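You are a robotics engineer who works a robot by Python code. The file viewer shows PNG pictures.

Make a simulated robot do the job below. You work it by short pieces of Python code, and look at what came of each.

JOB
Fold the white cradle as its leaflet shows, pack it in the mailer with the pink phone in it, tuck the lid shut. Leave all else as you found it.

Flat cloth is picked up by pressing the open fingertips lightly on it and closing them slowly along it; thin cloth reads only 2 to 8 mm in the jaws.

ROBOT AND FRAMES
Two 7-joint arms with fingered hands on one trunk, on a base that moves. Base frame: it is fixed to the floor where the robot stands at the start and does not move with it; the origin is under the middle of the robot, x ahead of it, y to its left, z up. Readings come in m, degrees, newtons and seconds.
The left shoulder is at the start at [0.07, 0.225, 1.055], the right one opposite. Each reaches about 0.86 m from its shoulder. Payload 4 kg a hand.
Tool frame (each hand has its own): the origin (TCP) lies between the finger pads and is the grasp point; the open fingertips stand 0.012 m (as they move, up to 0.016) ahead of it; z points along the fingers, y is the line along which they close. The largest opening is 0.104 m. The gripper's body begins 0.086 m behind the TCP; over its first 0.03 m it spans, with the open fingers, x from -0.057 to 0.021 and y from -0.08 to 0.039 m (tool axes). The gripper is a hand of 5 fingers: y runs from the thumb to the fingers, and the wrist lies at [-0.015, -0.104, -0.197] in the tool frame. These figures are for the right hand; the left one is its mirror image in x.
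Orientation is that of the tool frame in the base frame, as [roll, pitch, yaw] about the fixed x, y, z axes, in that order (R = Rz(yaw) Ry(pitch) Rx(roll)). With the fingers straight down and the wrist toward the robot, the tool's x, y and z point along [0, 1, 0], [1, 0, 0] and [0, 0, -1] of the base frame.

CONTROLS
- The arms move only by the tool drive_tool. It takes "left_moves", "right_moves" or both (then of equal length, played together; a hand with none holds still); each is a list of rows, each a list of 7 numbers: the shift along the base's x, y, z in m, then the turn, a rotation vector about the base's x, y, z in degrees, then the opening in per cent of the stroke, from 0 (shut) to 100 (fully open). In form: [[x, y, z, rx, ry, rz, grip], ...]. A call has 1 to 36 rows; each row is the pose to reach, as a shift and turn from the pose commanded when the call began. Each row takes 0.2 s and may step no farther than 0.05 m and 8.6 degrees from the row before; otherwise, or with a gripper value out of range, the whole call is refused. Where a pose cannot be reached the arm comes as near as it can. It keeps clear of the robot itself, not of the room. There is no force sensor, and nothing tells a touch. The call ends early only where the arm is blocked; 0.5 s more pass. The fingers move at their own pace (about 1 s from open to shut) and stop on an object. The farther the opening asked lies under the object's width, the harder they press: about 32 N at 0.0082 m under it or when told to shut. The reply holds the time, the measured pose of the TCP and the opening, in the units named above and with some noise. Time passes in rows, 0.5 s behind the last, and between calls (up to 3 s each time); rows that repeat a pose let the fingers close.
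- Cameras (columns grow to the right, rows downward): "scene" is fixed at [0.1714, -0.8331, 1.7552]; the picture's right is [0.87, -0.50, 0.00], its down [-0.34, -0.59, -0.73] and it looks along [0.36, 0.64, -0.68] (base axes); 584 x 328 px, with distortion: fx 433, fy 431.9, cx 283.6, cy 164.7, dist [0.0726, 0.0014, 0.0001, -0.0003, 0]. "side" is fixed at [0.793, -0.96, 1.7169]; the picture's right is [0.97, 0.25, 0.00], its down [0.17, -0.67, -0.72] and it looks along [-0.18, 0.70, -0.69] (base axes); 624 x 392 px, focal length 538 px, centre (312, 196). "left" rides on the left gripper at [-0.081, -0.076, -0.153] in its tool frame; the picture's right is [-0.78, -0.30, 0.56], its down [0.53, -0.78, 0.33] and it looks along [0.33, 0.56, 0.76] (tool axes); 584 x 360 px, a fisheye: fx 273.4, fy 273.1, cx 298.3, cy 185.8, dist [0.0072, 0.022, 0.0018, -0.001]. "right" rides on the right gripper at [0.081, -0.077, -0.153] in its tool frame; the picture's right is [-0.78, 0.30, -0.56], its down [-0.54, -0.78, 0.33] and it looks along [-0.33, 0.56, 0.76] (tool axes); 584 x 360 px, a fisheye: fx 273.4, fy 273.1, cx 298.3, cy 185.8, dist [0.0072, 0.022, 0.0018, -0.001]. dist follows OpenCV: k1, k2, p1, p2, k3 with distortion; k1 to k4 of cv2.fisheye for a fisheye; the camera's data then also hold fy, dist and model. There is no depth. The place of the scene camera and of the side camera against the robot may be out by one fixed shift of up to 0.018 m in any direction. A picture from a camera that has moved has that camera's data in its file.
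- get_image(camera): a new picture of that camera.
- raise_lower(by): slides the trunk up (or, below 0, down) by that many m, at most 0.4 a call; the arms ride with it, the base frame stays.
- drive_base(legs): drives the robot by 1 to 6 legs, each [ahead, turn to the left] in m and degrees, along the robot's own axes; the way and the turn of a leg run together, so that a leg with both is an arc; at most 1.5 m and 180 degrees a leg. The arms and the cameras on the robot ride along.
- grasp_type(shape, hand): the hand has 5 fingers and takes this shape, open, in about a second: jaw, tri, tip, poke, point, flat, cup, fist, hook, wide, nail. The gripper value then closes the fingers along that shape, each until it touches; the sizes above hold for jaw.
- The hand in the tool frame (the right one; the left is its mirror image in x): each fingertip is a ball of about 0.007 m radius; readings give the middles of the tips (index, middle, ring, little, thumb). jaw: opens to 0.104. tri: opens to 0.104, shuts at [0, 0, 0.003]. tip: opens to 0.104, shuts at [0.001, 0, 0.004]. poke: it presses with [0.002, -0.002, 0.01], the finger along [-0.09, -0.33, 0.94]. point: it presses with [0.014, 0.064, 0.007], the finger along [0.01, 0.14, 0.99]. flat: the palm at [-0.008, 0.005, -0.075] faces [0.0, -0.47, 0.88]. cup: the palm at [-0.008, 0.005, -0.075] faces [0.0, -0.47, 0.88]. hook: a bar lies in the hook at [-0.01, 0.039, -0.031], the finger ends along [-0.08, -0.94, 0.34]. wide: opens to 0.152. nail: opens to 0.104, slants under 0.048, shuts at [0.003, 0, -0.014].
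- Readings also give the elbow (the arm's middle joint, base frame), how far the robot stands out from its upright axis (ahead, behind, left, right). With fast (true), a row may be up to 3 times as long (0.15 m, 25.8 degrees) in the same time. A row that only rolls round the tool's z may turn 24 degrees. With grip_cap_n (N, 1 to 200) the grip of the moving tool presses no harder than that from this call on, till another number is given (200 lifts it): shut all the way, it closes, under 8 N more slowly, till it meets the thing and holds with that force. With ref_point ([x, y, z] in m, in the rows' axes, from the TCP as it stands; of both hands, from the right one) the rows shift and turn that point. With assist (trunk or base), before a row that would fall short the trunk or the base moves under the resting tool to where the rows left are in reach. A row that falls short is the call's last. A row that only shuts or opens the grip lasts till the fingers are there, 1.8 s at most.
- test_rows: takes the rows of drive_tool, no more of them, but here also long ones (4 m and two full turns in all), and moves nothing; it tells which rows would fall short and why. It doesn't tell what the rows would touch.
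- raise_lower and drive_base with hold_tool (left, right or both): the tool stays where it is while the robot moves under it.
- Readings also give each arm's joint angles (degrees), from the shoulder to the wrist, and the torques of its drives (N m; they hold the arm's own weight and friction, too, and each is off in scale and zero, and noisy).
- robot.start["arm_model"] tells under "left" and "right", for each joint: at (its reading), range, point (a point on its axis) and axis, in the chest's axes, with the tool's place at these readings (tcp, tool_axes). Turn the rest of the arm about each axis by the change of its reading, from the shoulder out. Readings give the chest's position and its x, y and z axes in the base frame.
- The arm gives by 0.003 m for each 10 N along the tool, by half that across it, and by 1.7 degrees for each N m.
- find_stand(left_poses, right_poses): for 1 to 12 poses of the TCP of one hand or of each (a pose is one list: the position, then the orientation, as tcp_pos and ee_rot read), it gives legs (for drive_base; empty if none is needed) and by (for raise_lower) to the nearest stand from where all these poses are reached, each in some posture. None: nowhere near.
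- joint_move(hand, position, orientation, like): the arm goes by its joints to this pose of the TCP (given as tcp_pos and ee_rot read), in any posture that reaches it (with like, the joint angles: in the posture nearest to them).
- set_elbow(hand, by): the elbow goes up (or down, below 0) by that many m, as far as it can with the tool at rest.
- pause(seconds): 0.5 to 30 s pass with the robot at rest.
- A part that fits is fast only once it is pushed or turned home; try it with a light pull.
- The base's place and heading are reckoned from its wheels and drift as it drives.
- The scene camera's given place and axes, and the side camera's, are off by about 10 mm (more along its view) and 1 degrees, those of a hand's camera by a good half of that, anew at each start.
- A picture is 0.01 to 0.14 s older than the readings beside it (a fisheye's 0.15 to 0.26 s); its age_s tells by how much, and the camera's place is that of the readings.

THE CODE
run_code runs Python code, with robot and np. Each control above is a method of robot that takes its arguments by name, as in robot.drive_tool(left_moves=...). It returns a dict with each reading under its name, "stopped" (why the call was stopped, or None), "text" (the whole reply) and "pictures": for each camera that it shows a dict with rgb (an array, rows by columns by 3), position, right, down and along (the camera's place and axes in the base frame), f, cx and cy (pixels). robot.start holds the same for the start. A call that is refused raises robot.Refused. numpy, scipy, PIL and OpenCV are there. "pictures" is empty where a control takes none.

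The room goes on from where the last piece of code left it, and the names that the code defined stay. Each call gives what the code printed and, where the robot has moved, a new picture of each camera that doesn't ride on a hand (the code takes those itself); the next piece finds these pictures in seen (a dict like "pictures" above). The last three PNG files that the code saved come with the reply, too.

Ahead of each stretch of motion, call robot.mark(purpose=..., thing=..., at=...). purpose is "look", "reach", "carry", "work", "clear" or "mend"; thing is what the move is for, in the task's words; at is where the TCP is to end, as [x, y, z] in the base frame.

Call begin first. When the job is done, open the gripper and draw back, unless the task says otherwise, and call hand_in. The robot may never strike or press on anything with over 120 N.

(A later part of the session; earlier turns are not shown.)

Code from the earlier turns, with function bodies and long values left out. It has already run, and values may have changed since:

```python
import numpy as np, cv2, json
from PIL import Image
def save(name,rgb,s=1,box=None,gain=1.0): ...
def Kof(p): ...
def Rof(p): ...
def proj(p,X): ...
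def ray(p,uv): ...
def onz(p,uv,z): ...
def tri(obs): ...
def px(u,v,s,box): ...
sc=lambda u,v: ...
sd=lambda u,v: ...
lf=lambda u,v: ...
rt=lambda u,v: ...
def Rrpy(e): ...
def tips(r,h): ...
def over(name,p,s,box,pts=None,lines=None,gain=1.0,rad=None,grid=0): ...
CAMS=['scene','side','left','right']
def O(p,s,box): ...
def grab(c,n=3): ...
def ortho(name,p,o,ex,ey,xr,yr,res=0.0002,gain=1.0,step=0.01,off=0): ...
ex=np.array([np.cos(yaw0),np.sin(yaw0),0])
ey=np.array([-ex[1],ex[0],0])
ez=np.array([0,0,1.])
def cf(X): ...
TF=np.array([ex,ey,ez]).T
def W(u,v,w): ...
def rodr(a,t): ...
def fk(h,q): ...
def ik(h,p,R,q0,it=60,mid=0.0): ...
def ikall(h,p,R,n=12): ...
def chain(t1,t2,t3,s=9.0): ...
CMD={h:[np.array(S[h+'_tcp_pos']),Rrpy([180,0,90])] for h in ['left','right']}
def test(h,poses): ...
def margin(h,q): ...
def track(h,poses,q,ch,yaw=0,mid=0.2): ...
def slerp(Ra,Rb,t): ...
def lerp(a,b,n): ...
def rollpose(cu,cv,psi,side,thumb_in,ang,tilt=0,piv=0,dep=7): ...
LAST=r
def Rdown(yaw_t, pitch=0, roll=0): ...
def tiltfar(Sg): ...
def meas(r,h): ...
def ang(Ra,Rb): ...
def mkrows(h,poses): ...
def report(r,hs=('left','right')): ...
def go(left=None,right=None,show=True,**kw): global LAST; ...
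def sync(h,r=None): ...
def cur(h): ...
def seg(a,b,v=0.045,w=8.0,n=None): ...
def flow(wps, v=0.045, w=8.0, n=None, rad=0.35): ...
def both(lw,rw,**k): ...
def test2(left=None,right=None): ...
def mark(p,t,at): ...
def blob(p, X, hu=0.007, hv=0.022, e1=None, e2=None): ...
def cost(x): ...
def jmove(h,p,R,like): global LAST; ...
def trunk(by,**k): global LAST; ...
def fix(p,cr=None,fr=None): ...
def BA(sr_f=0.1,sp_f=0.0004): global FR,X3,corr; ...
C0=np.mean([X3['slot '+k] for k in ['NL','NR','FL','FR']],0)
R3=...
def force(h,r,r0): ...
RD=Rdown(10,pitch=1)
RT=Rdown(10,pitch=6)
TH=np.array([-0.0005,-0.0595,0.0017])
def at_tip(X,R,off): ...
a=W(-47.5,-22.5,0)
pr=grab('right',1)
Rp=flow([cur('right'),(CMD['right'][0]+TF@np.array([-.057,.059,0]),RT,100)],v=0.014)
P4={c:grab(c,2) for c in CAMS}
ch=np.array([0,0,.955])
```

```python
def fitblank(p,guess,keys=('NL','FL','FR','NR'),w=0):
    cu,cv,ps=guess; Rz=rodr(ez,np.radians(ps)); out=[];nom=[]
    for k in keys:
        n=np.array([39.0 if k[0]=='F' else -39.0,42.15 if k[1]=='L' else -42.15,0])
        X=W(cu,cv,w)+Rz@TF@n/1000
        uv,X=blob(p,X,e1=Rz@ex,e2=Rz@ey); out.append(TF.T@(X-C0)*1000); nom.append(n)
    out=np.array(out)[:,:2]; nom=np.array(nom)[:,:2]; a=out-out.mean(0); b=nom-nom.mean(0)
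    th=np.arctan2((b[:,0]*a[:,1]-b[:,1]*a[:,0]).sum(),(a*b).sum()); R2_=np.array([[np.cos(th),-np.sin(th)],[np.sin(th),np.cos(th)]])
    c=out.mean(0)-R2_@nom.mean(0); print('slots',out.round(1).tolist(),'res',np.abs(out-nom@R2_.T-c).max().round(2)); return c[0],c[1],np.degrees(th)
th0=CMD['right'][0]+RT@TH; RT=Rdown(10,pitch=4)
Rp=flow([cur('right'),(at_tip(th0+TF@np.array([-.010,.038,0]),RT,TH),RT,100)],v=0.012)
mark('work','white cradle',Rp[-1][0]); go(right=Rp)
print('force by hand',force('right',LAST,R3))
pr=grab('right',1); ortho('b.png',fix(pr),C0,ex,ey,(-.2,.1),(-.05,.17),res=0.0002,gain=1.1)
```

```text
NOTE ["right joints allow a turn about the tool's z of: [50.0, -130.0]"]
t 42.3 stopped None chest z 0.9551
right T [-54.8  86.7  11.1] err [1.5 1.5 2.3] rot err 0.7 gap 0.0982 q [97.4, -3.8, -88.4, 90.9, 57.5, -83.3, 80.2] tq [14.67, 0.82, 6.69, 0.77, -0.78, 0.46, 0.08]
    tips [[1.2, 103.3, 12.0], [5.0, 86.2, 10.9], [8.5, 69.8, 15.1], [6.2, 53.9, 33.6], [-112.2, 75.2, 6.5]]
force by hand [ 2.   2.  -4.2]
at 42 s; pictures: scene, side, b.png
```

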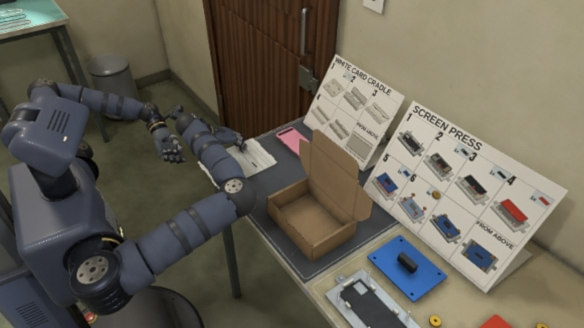

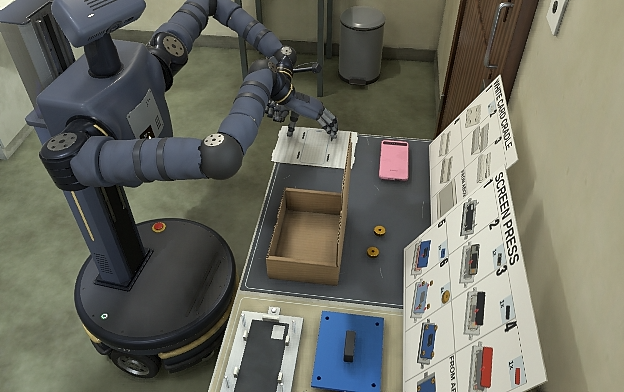

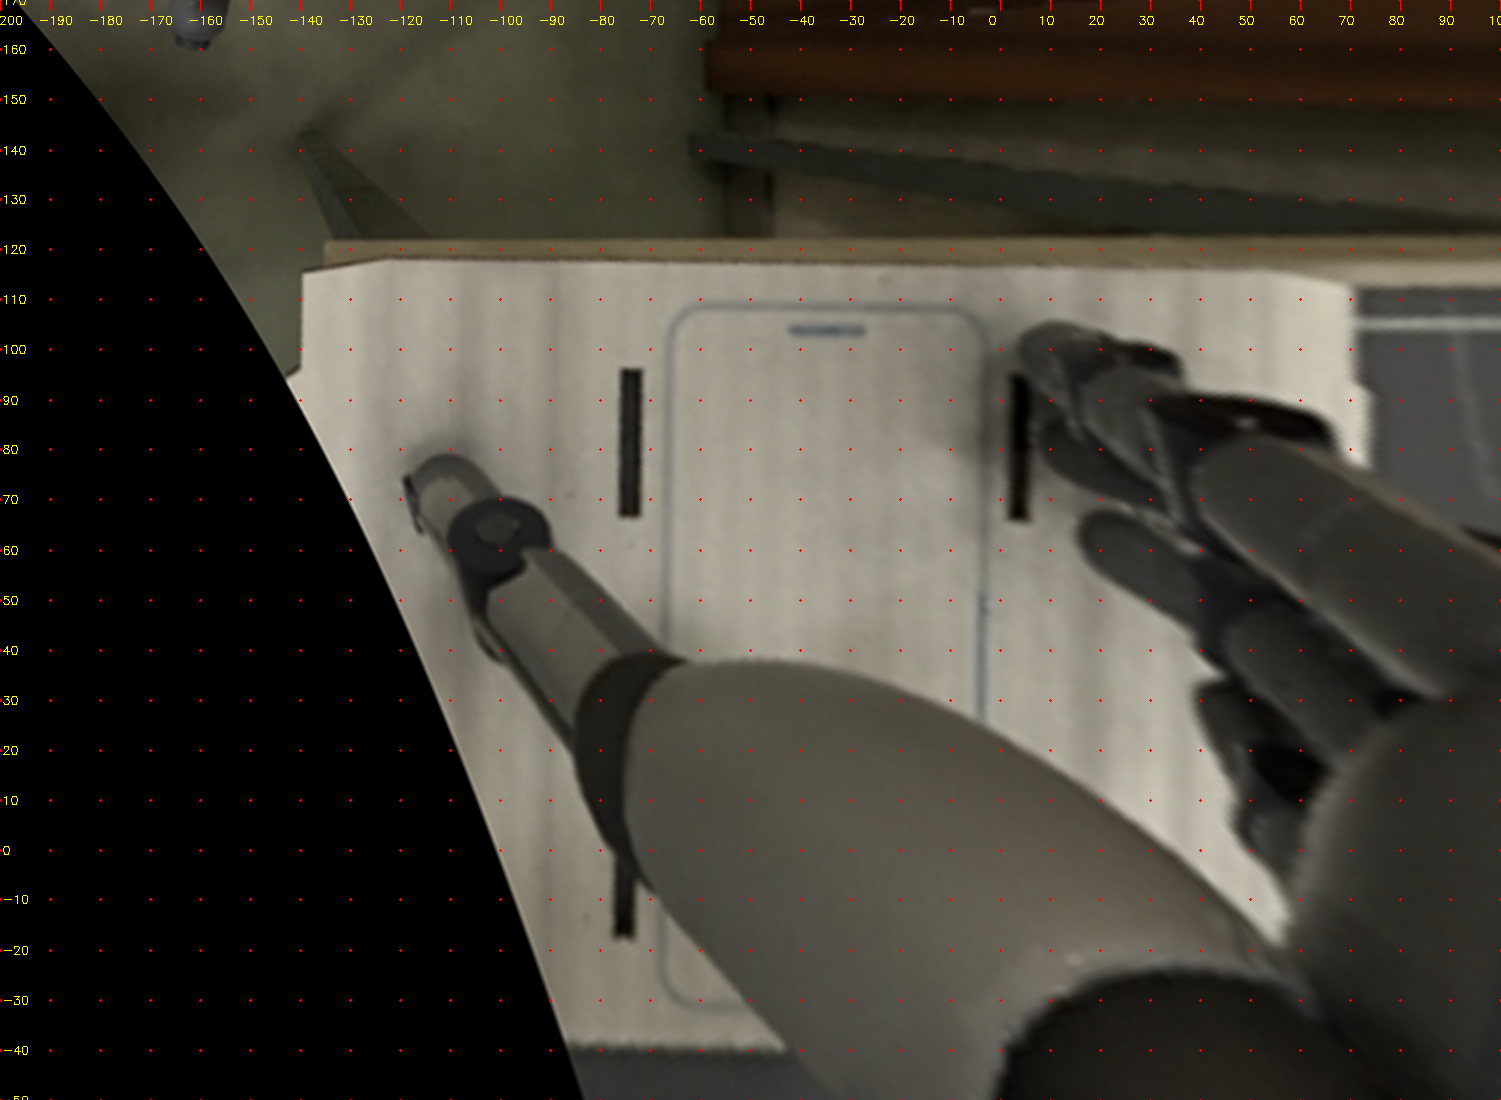

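```python
RP=Rdown(0,pitch=1)
mark('mend','white cradle',W(-33,-60,7.5))
Rp=flow([cur('right'),(CMD['right'][0]+ez*.018,RT,100),(W(-33,-55,30),RP,45),(W(-33,-60,14),RP,45)],v=0.03)
Rp+=[(W(-33,-60,9),RP,45),(W(-33,-58,7.5),RP,45)]
go(right=Rp,show=False); report(LAST,['right'])
Rp=flow([cur('right'),(W(-34,-48,7.5),RP,45),(W(-40,-15,7.5),RP,45)],v=0.011)
mark('work','white cradle',Rp[-1][0]); go(right=Rp)
print('force by hand',force('right',LAST,R3))
pr=grab('right',1); ortho('b.png',fix(pr),C0,ex,ey,(-.2,.1),(-.05,.17),res=0.0002,gain=1.1)
```

```text
NOTE ["right joints allow a turn about the tool's z of: [120.0, -160.0]"]
t 44.6 stopped None chest z 0.9554
right T [-33.  -58.5   9.5] err [-0.  -0.5  2. ] rot err 0.3 gap 0.0464 q [96.5, 16.8, -87.8, 102.8, 59.4, -85.6, 80.5] tq [13.97, -0.6, 5.92, 0.76, -0.11, 0.15, -0.1]
    tips [[-3.4, -52.5, 6.8], [-1.5, -69.4, 6.2], [-2.3, -85.3, 10.2], [0.2, -101.9, 22.2], [-63.0, -59.3, 6.6]]
NOTE ["right joints allow a turn about the tool's z of: [90.0, -160.0]"]
t 46.1 stopped None chest z 0.9554
right T [-40.4 -16.7  10.4] err [-0.4 -1.7  2.9] rot err 0.3 gap 0.0486 q [96.4, 9.8, -87.3, 99.1, 59.1, -87.8, 82.9] tq [13.81, -0.62, 5.97, 1.0, -0.12, 0.68, 0.09]
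    tips [[-10.8, -10.6, 7.6], [-8.9, -27.5, 7.0], [-9.6, -43.3, 11.0], [-7.0, -60.0, 22.9], [-73.8, -17.7, 7.2]]
force by hand [ 0.5  3.  -6.6]
at 46 s; pictures: scene, side, b.png
```

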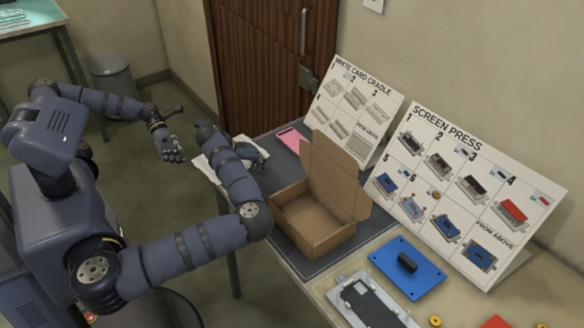

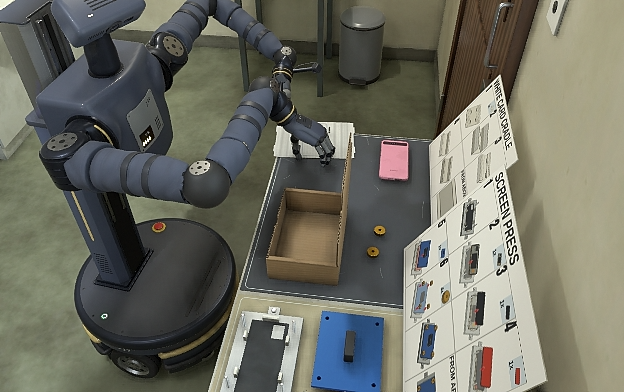

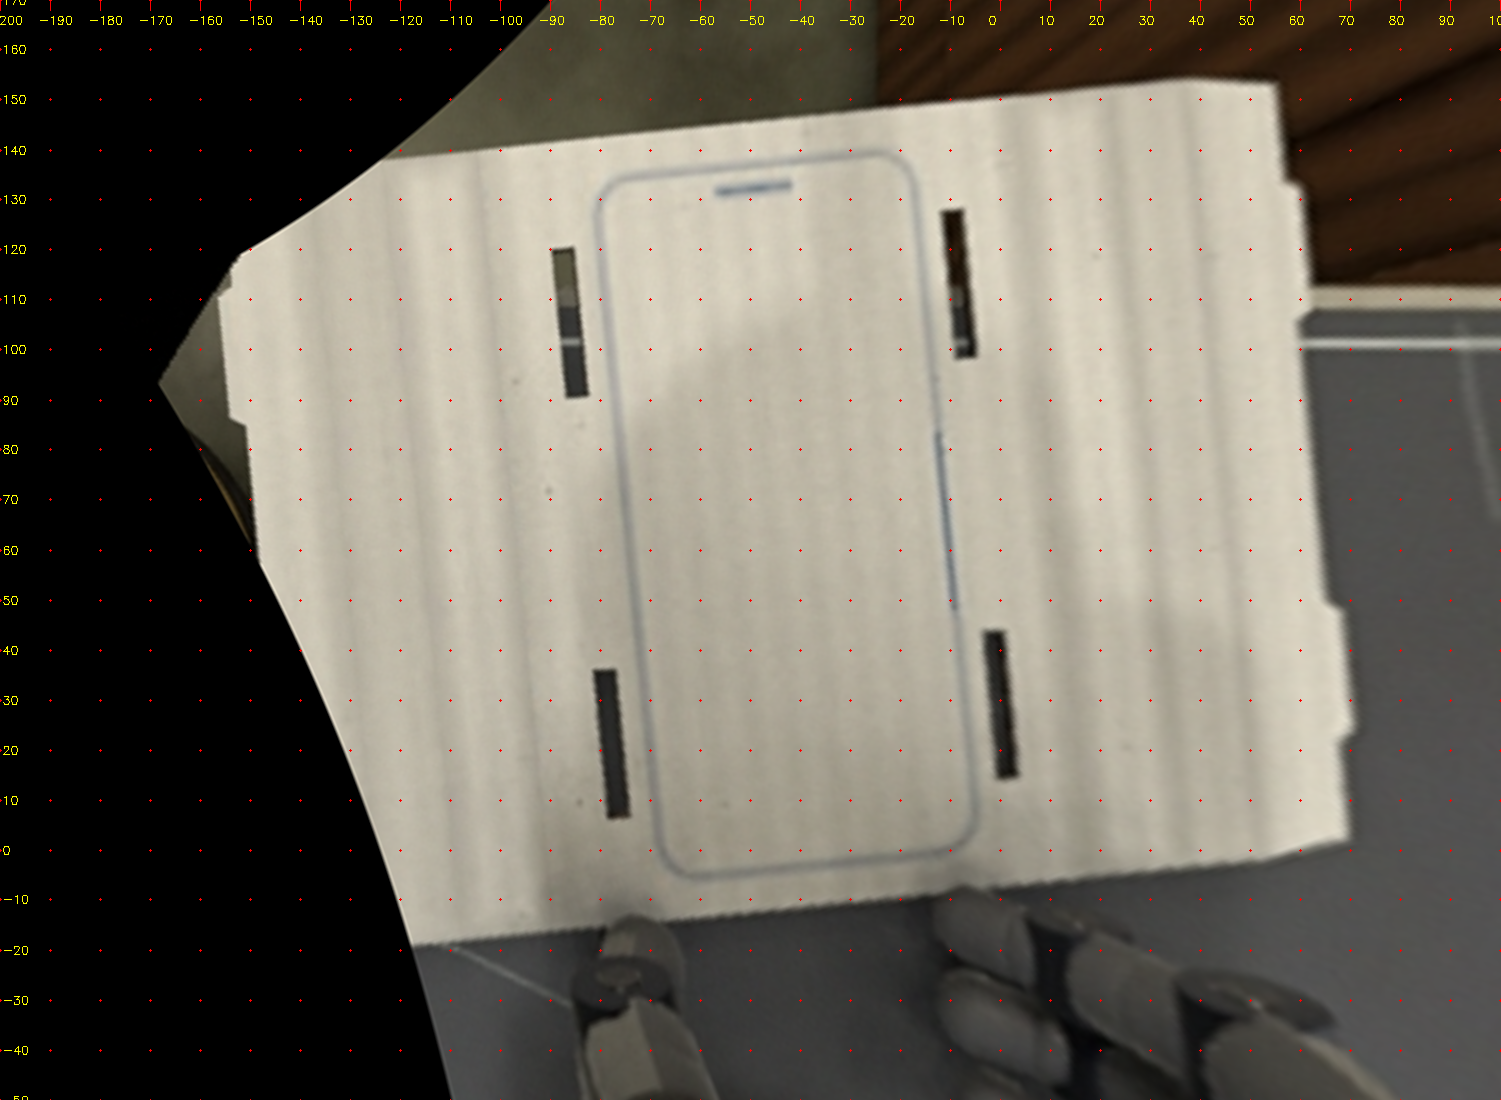

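```python
B=fitblank(pr,(-43.3,67.2,5.7),keys=('FR','NR')); print(B)
def bframe(B):
    Rz=rodr(ez,np.radians(B[2])); return W(B[0],B[1],0),Rz@ex,Rz@ey
def sample(p,X):
    U=proj(fix(p),X.reshape(-1,3)).reshape(*X.shape[:-1],2).astype(np.float32)
    return cv2.remap(p['rgb'].mean(2).astype(np.float32),U[...,0],U[...,1],cv2.INTER_CUBIC)
pr=grab('right',6); o,a,b=bframe(B)
import matplotlib; matplotlib.use('Agg'); import matplotlib.pyplot as plt
fig,ax=plt.subplots(3,1,figsize=(16,12))
us=np.arange(-112,113,.2)
for i,(v0,v1) in enumerate([(-15,15),(32,52),(-52,-32)]):
    vs=np.arange(v0,v1,.5); X=o+(us[None,:,None]*a+vs[:,None,None]*b)/1000
    g=sample(pr,X).mean(0); ax[i].plot(us,g); ax[i].set_xticks(np.arange(-110,111,5)); ax[i].grid(); ax[i].set_ylim(120 if i==0 else 30,215)
plt.tight_layout(); plt.savefig('a.png',dpi=90); plt.close()
```

```text
slots [[0.2, 28.8], [-77.7, 21.2]] res 0.13
(np.float64(-42.89454633125819), np.float64(66.94086351688935), np.float64(5.62071388532978))
Traceback (most recent call last):
  File "code42", line 9, in <module>
    import matplotlib; matplotlib.use('Agg'); import matplotlib.pyplot as plt
    ^^^^^^^^^^^^^^^^^
ModuleNotFoundError: No module named 'matplotlib'
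at 46 s; pictures: none, as the robot has not moved
```

```python
us=np.arange(-112,113,.15); im=np.full((1000,len(us),3),255,np.uint8)
for x in range(-110,111,5):
    k=int((x+112)/.15); cv2.line(im,(k,0),(k,999),(220,220,220) if x%10 else (170,170,170),1)
    if x%10==0: cv2.putText(im,str(x),(k-12,12),0,.4,(0,0,0),1)
for i,(v0,v1) in enumerate([(-15,15),(32,52),(-52,-32)]):
    vs=np.arange(v0,v1,.5); X=o+(us[None,:,None]*a+vs[:,None,None]*b)/1000
    g=sample(pr,X).mean(0)
    y=(500-(g-140)*9) if i==0 else (990-g*2.3)
    cv2.polylines(im,[np.stack([np.arange(len(us)),y],1).astype(np.int32)],False,[(0,0,255),(255,0,0),(0,150,0)][i],1)
Image.fromarray(im).save('a.png')
ortho('b.png',fix(pr),o,a,b,(0,.115),(-.085,.085),res=0.00013,gain=3,off=120,step=0.01)
```

```text
at 46 s; pictures: a.png, b.png
```

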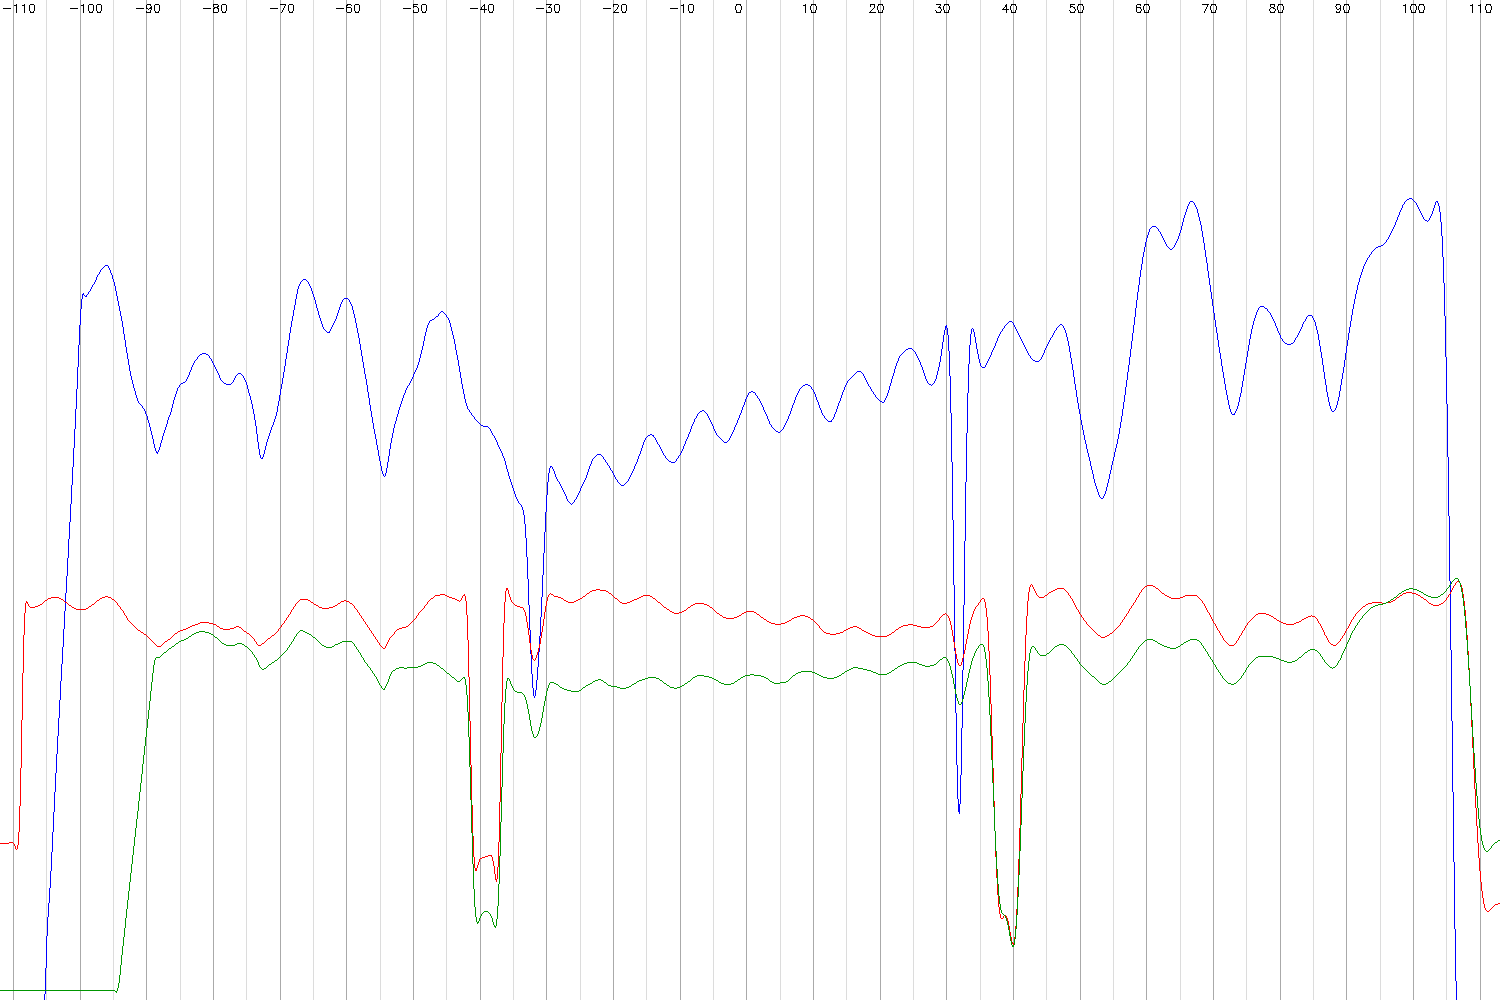

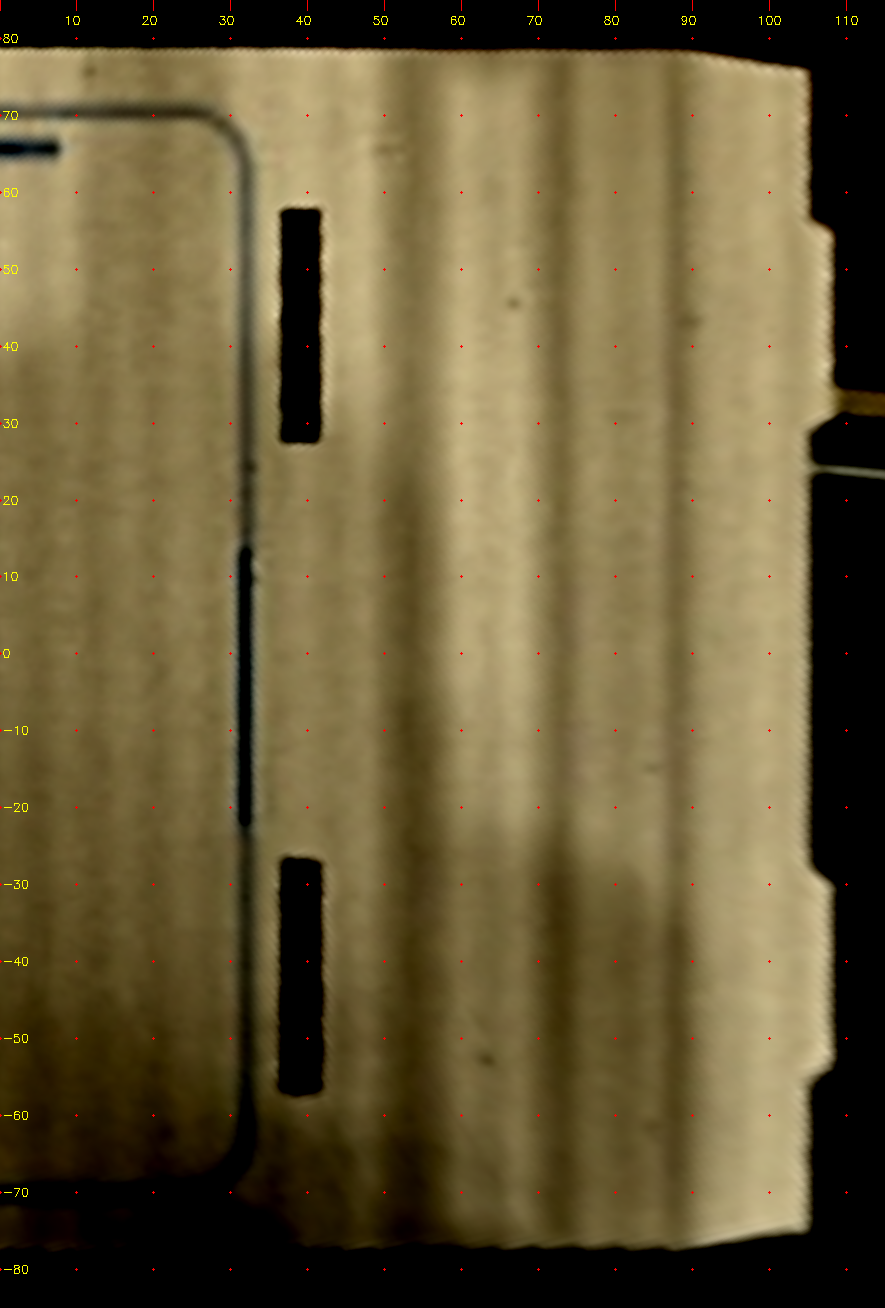

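```python
L1,L2,L3,U1,LT=18.7,15.4,17.3,54.1,20.6
def chain(t1,t2,t3,s=9.5):
    a=np.radians([t1,t1+t2,t1+t2+t3]); d=np.stack([np.cos(a),np.sin(a)],1)
    p1=np.array([U1,0]); p2=p1+L1*d[0]; p3=p2+L2*d[1]
    return p1,p2,p3,p3+s*d[2],p3+LT*d[2]
WM=-2.0
def BW(B,x,y,w):
    o,a,b=bframe(B); return o+(x*a+y*b+w*ez)/1000
def pinchpose(B,side,thumb_in,an,tilt=15,yb=68.3,lead=0,s=9.5,dn=0):
    o,a,b=bframe(B); g=chain(*an,s=s)[3]; Sg=np.radians(sum(an))
    X=BW(B,side*g[0],yb,g[1]+WM)+dn/1000*(-side*np.sin(Sg)*a+np.cos(Sg)*ez)
    Sg+=np.radians(lead); nin=-side*np.sin(Sg)*a+np.cos(Sg)*ez
    y=-nin if thumb_in else nin; z=-b
    R=np.array([np.cross(y,z),y,z]).T@rodr(np.array([1.,0,0]),np.radians(tilt))
    return X-R@np.array([0,0,.0035]),R
B=(-43.3,68.0,5.65)
RHd=Rdown(8)
Rp=flow([cur('right'),(CMD['right'][0]+TF@np.array([0,-.004,.018]),RP,40),(BW(B,7,-27,26),RHd,4),(BW(B,7,-27,13),RHd,4)],v=0.018)+[(BW(B,7,-27,9),RHd,4),(BW(B,7,-27,6.5),RHd,4)]
p,R=pinchpose(B,-1,True,(0,0,0),yb=96)
Lp=flow([cur('left'),(p,R,20)],n=len(Rp))
if test2(Lp,Rp):
    mark('reach','white cradle',Lp[-1][0]); go(Lp,Rp)
    print('force by hand',force('right',LAST,R3))
    pl=grab('left',3); pr=grab('right',3)
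    B1=fitblank(pr,B,keys=('FL','NL','NR'),w=-0.5); print(B1)
    over('a.png',fix(pl),6,(230,130,480,330),list(tips(LAST,'left'))+[BW(B,x,y,-.5) for x,y in [(-105.5,75.5),(-88.2,78),(-54.1,78),(54.1,78),(105.5,75.5),(-39,42.2),(39,42.2)]],gain=1.3)
    ortho('b.png',fix(pr),C0,ex,ey,(-.2,.1),(-.05,.17),res=0.0002,gain=1.1)
```

```text
9 rows: every row is in reach
NOTE ["left joints allow a turn about the tool's z of: [30.0, -310.0]", "right joints allow a turn about the tool's z of: [60.0, -130.0]"]
t 48.4 stopped None chest z 0.9565
left T [-151.5  157.5   -2.7] err [-1.2  0.3  0.2] rot err 0.4 gap 0.0217 q [44.5, 94.4, -67.4, 118.5, -19.1, 48.1, -99.6] tq [5.16, 10.63, 6.05, 0.83, 0.97, 0.28, 0.02]
    tips [[-150.9, 148.8, -19.4], [-164.7, 202.9, -12.3], [-181.9, 210.0, -9.1], [-193.4, 216.5, -12.0], [-151.6, 159.5, 16.6]]
right T [-32.6  43.   11.4] err [1.1 1.2 4.9] rot err 0.6 gap 0.0051 q [95.8, 1.8, -86.8, 90.1, 59.7, -83.2, 75.6] tq [12.37, 0.38, 4.29, 1.39, 0.44, -0.05, -0.21]
    tips [[-25.7, 50.8, 9.0], [-24.3, 33.4, 8.8], [-18.7, 17.3, 11.6], [-15.7, 3.2, 24.0], [-37.8, 42.4, 10.6]]
force by hand [-1.6  0.1 -9.5]
slots [[-6.4, 115.9], [-84.0, 107.3], [-76.7, 23.3]] res 0.7
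(np.float64(-41.38469795831907), np.float64(69.45335602572322), np.float64(5.597782364786409))
at 48 s; pictures: scene, side, a.png, b.png
```

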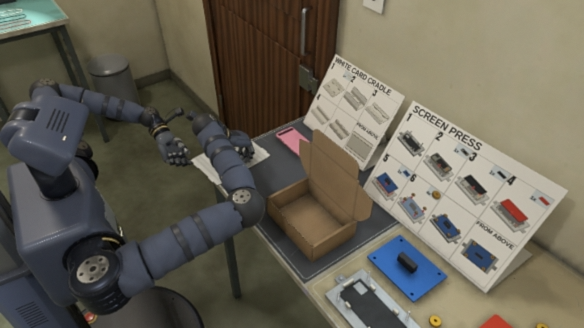

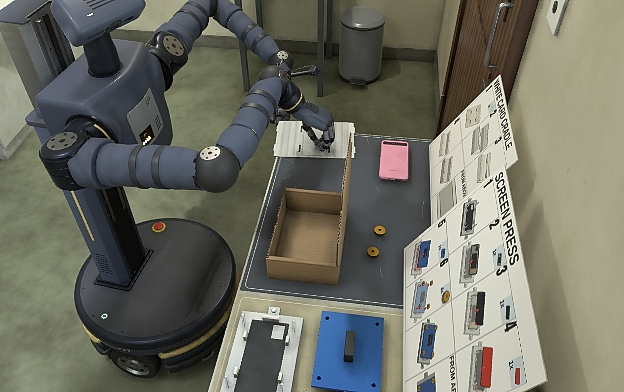

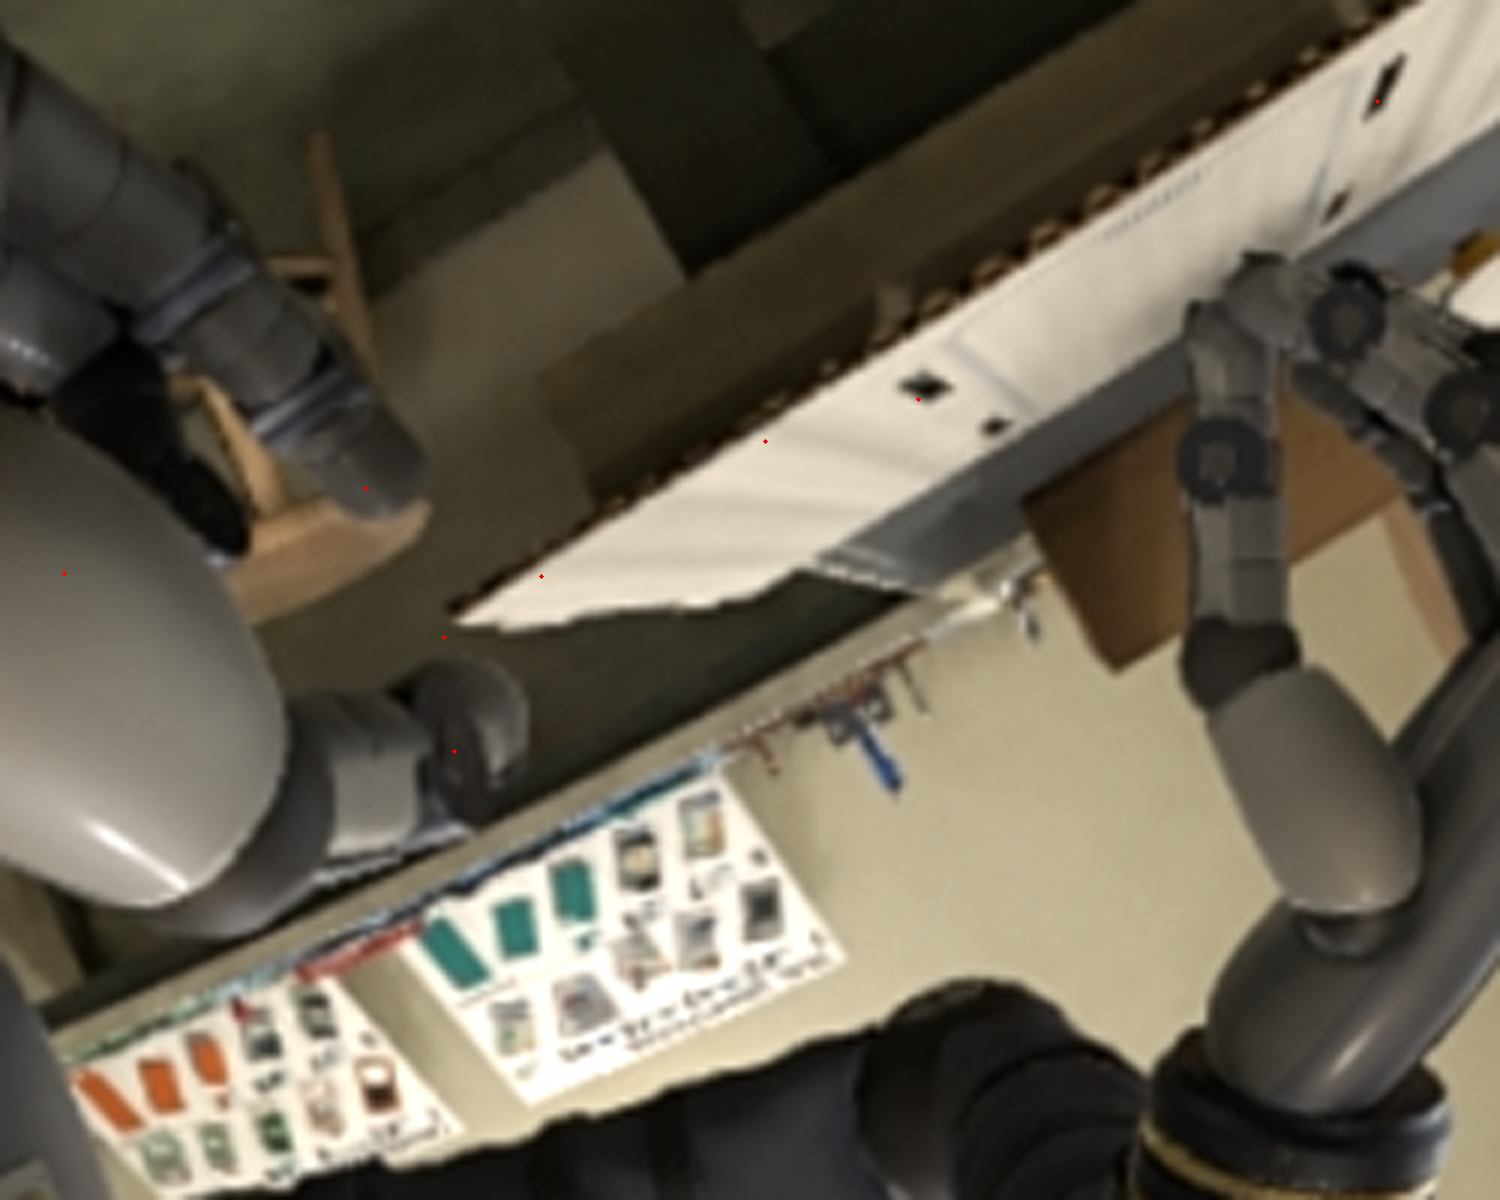

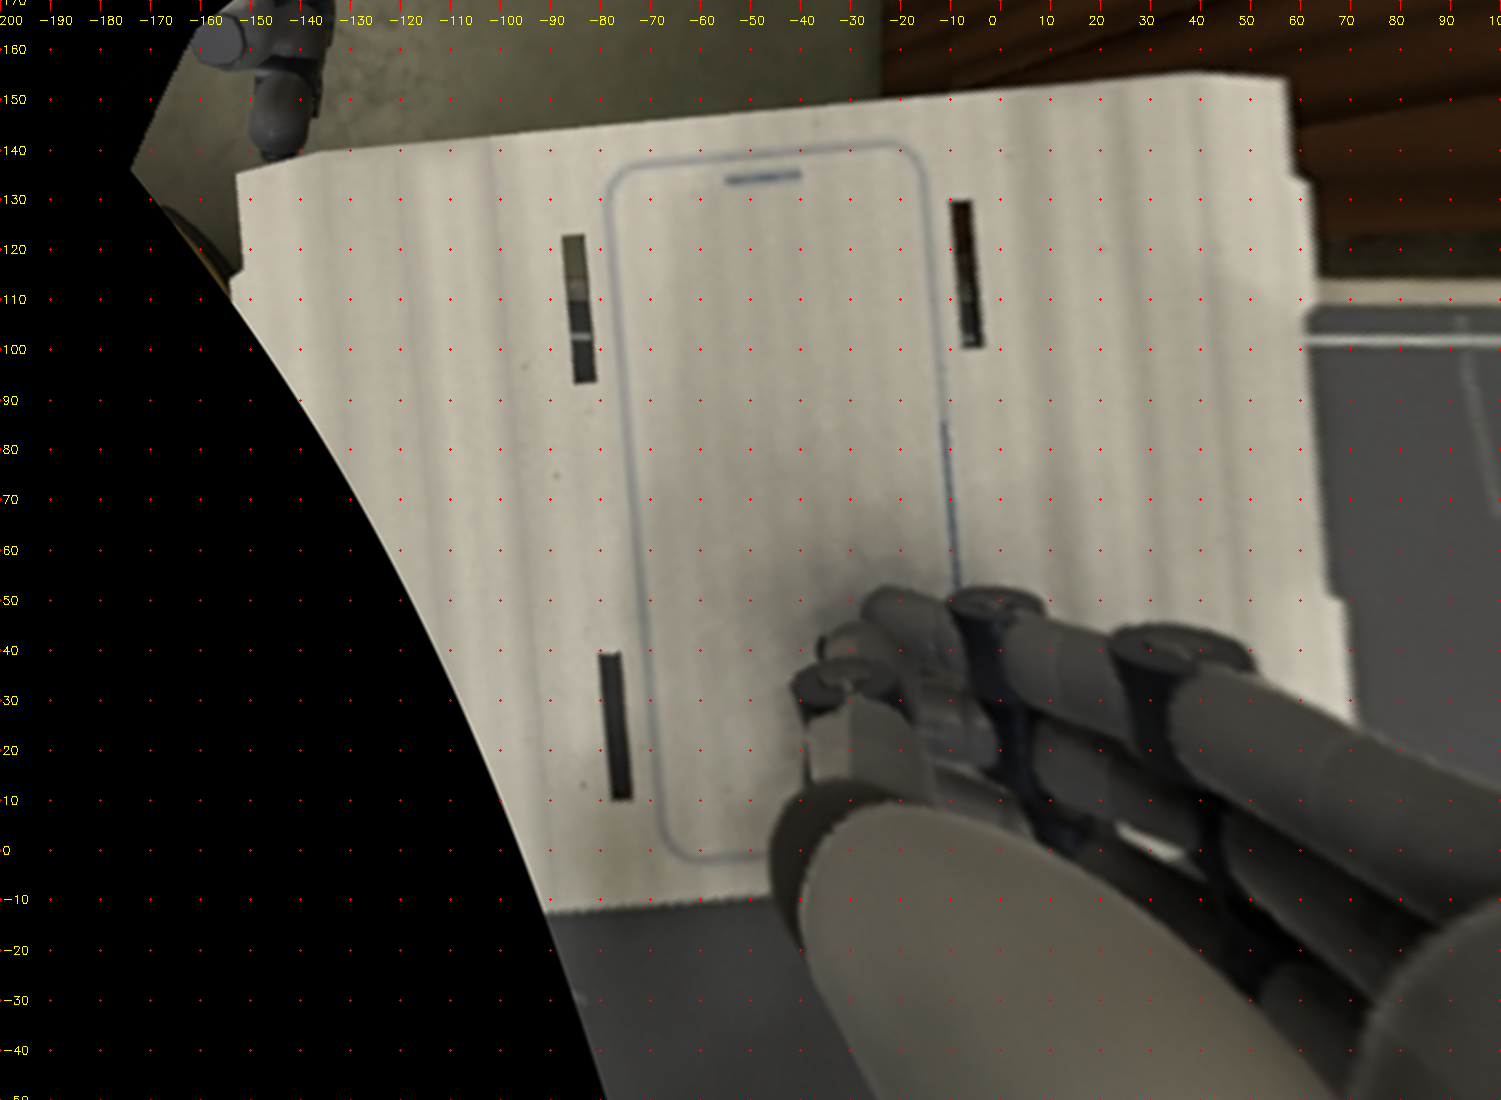

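```python
R5=LAST; B=(-42,69,5.6)
cp=[BW(B,x,y,-.5) for x,y in [(-105.5,75.5),(-88.2,78),(-72.8,78),(-54.1,78)]]
a1=over('a.png',fix(pl),14,(265,185,365,275),list(tips(R5,'left'))[0::4],rad=.007,gain=2.0)
over('b.png',fix(pr),11,(20,40,160,160),list(tips(R5,'left'))[0::4]+cp,gain=1.3)
print(proj(fix(pr),tips(R5,'left')[[0,4]]),proj(fix(pr),cp))
ortho('c.png',fix(pl),BW(B,0,78,0),-bframe(B)[1],ez,(-.01,.13),(-.03,.03),res=0.0001,gain=2.5,step=.005)
```

```text
[[ 43.7761 304.4484]
 [  3.3155 293.0771]] [[ 53.0941 331.0302]
 [ 64.5353 298.9353]
 [ 79.2632 273.2133]
 [ 97.8226 242.9819]]
at 48 s; pictures: a.png, b.png, c.png
```

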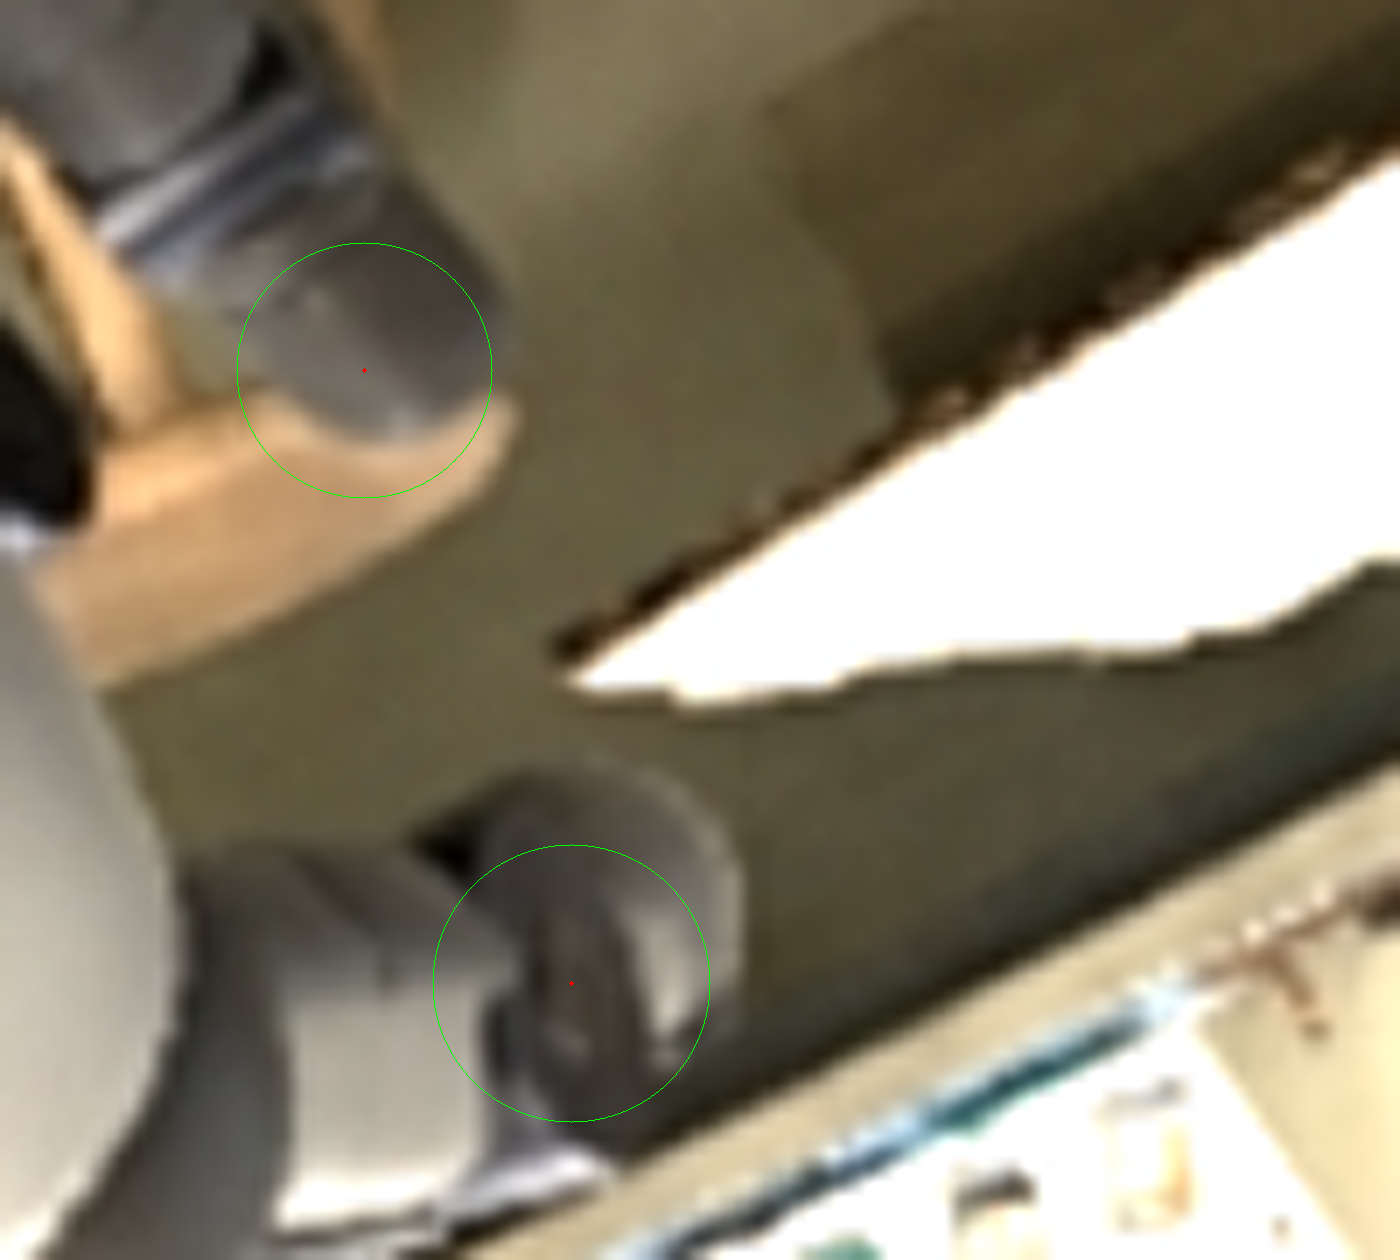

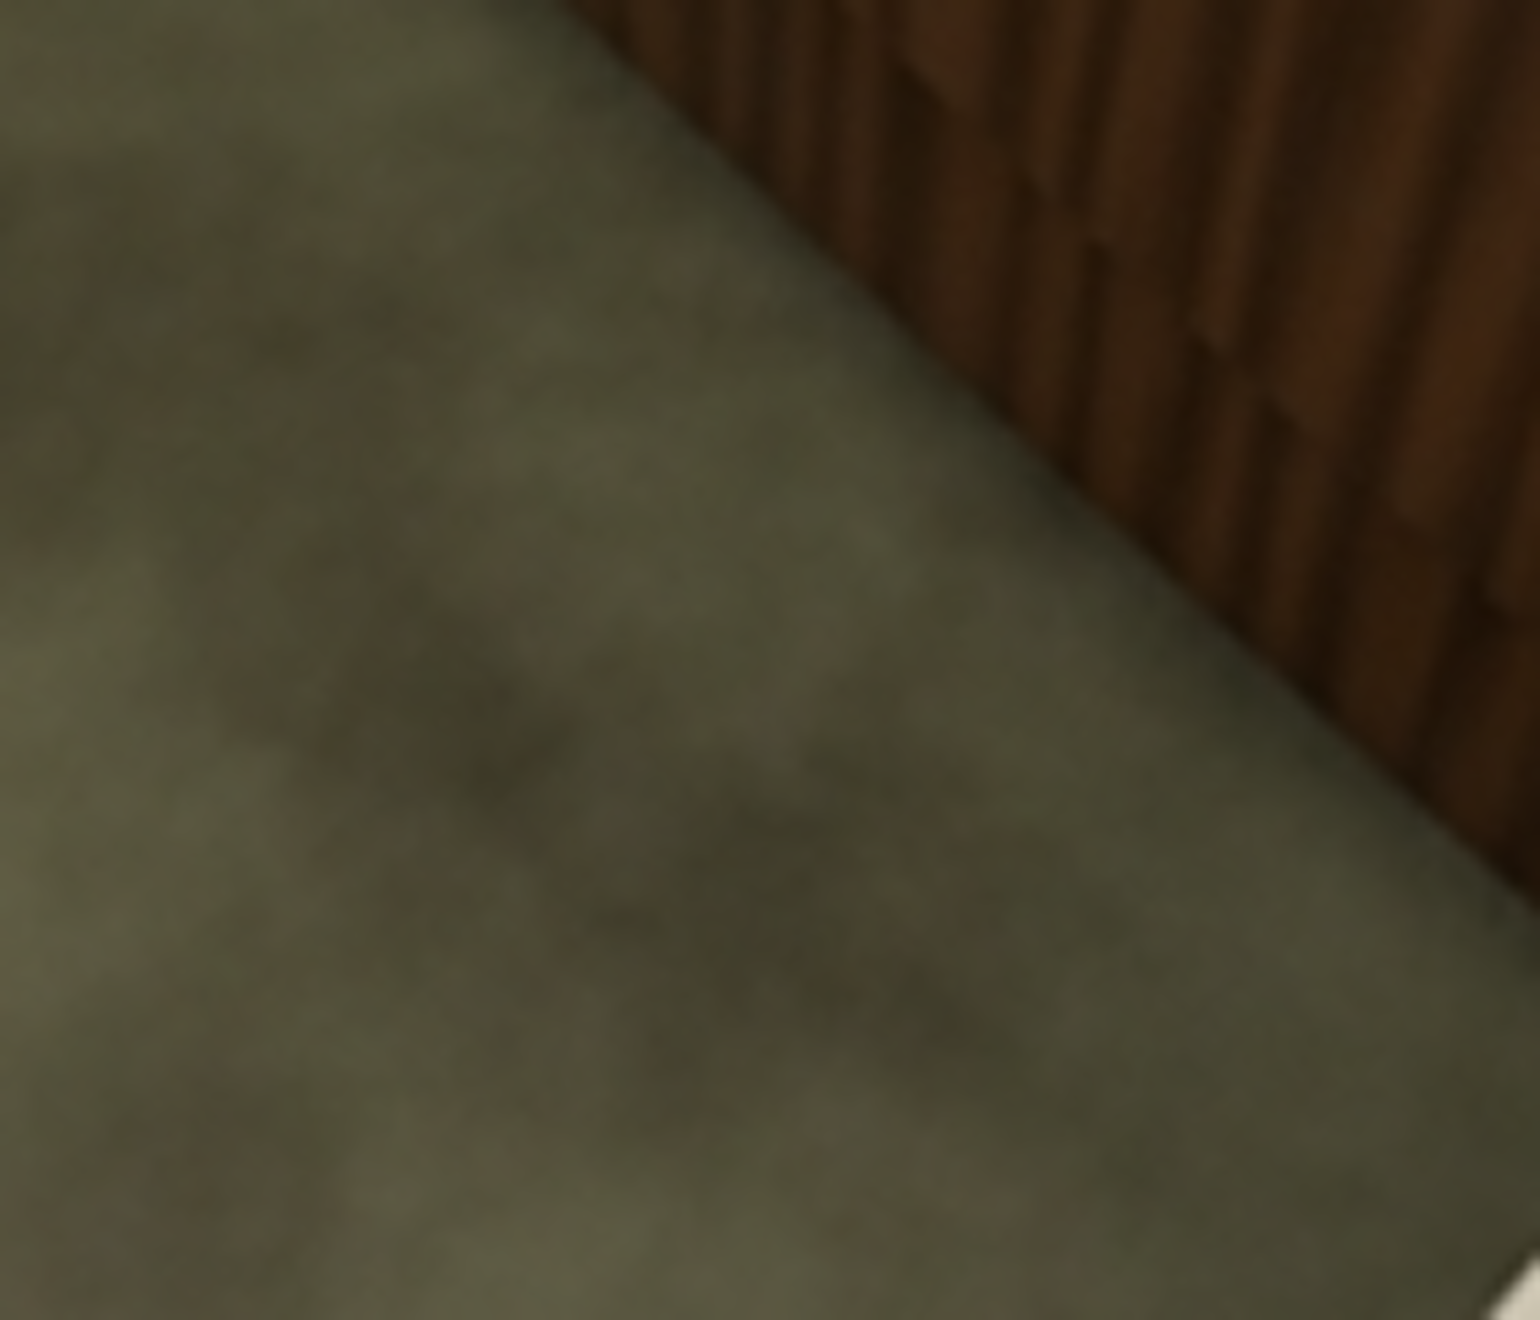

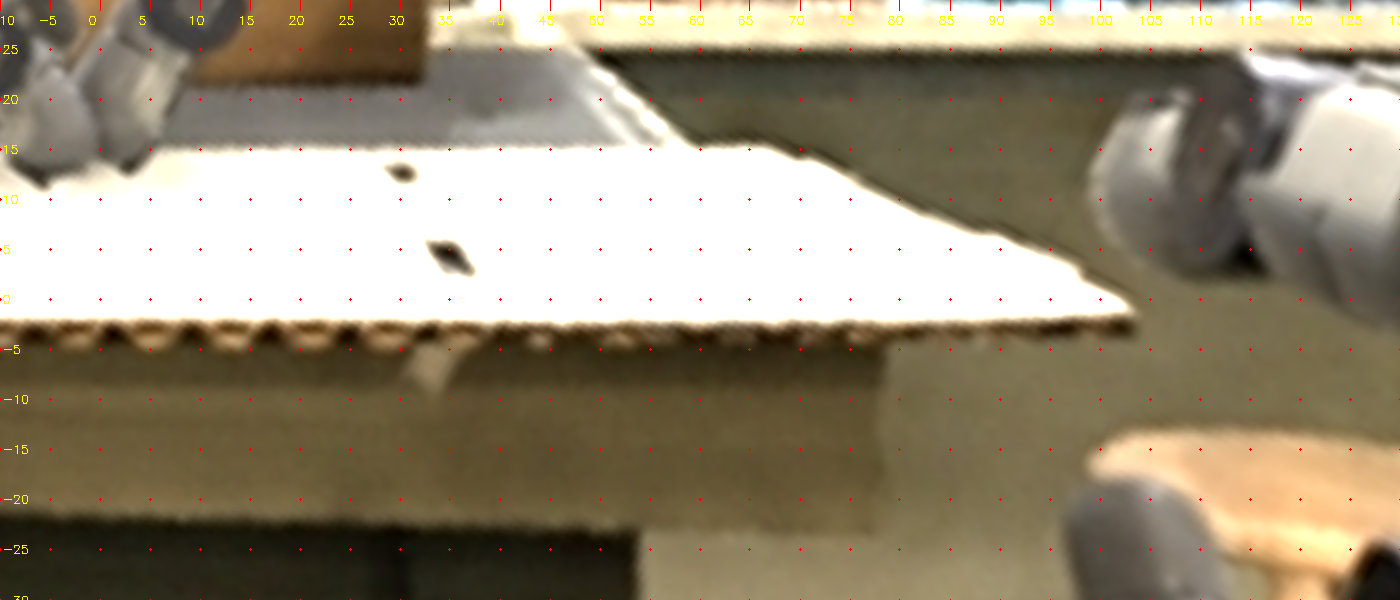

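```python
over('b.png',fix(pr),11,(0,230,130,350),list(tips(R5,'left'))[0::4]+cp,rad=.007,gain=1.3)
def toolcam(p,h):
    # hand pose implied by the camera's reported pose (smoother than the TCP reading)
    Rc=np.array([[-0.7759,-0.2962,0.5569],[0.5347,-0.7771,0.3321],[0.3345,0.5555,0.7614]]) if h=='left' else np.array([[-0.7765,0.297,-0.5557],[-0.5351,-0.7764,0.3328],[-0.3326,0.5558,0.7619]])
    R=Rof(p).T@Rc; U,_,Vt=np.linalg.svd(R); R=U@Vt
    return p['position']-R@np.array([-.0815 if h=='left' else .0815,-.0763,-.1525]),R
for p,h in[(pl,'left'),(pr,'right')]:
    a,b=toolcam(p,h); print(h,cf(a),cf(meas(R5,h)[0]),cf(CMD[h][0]))
```

```text
left [-149.2  157.8   -3.4] [-151.5  157.5   -2.7] [-150.3  157.3   -2.9]
right [-32.5  41.8  11.6] [-32.6  43.   11.4] [-33.7  41.8   6.5]
at 48 s; pictures: b.png
```

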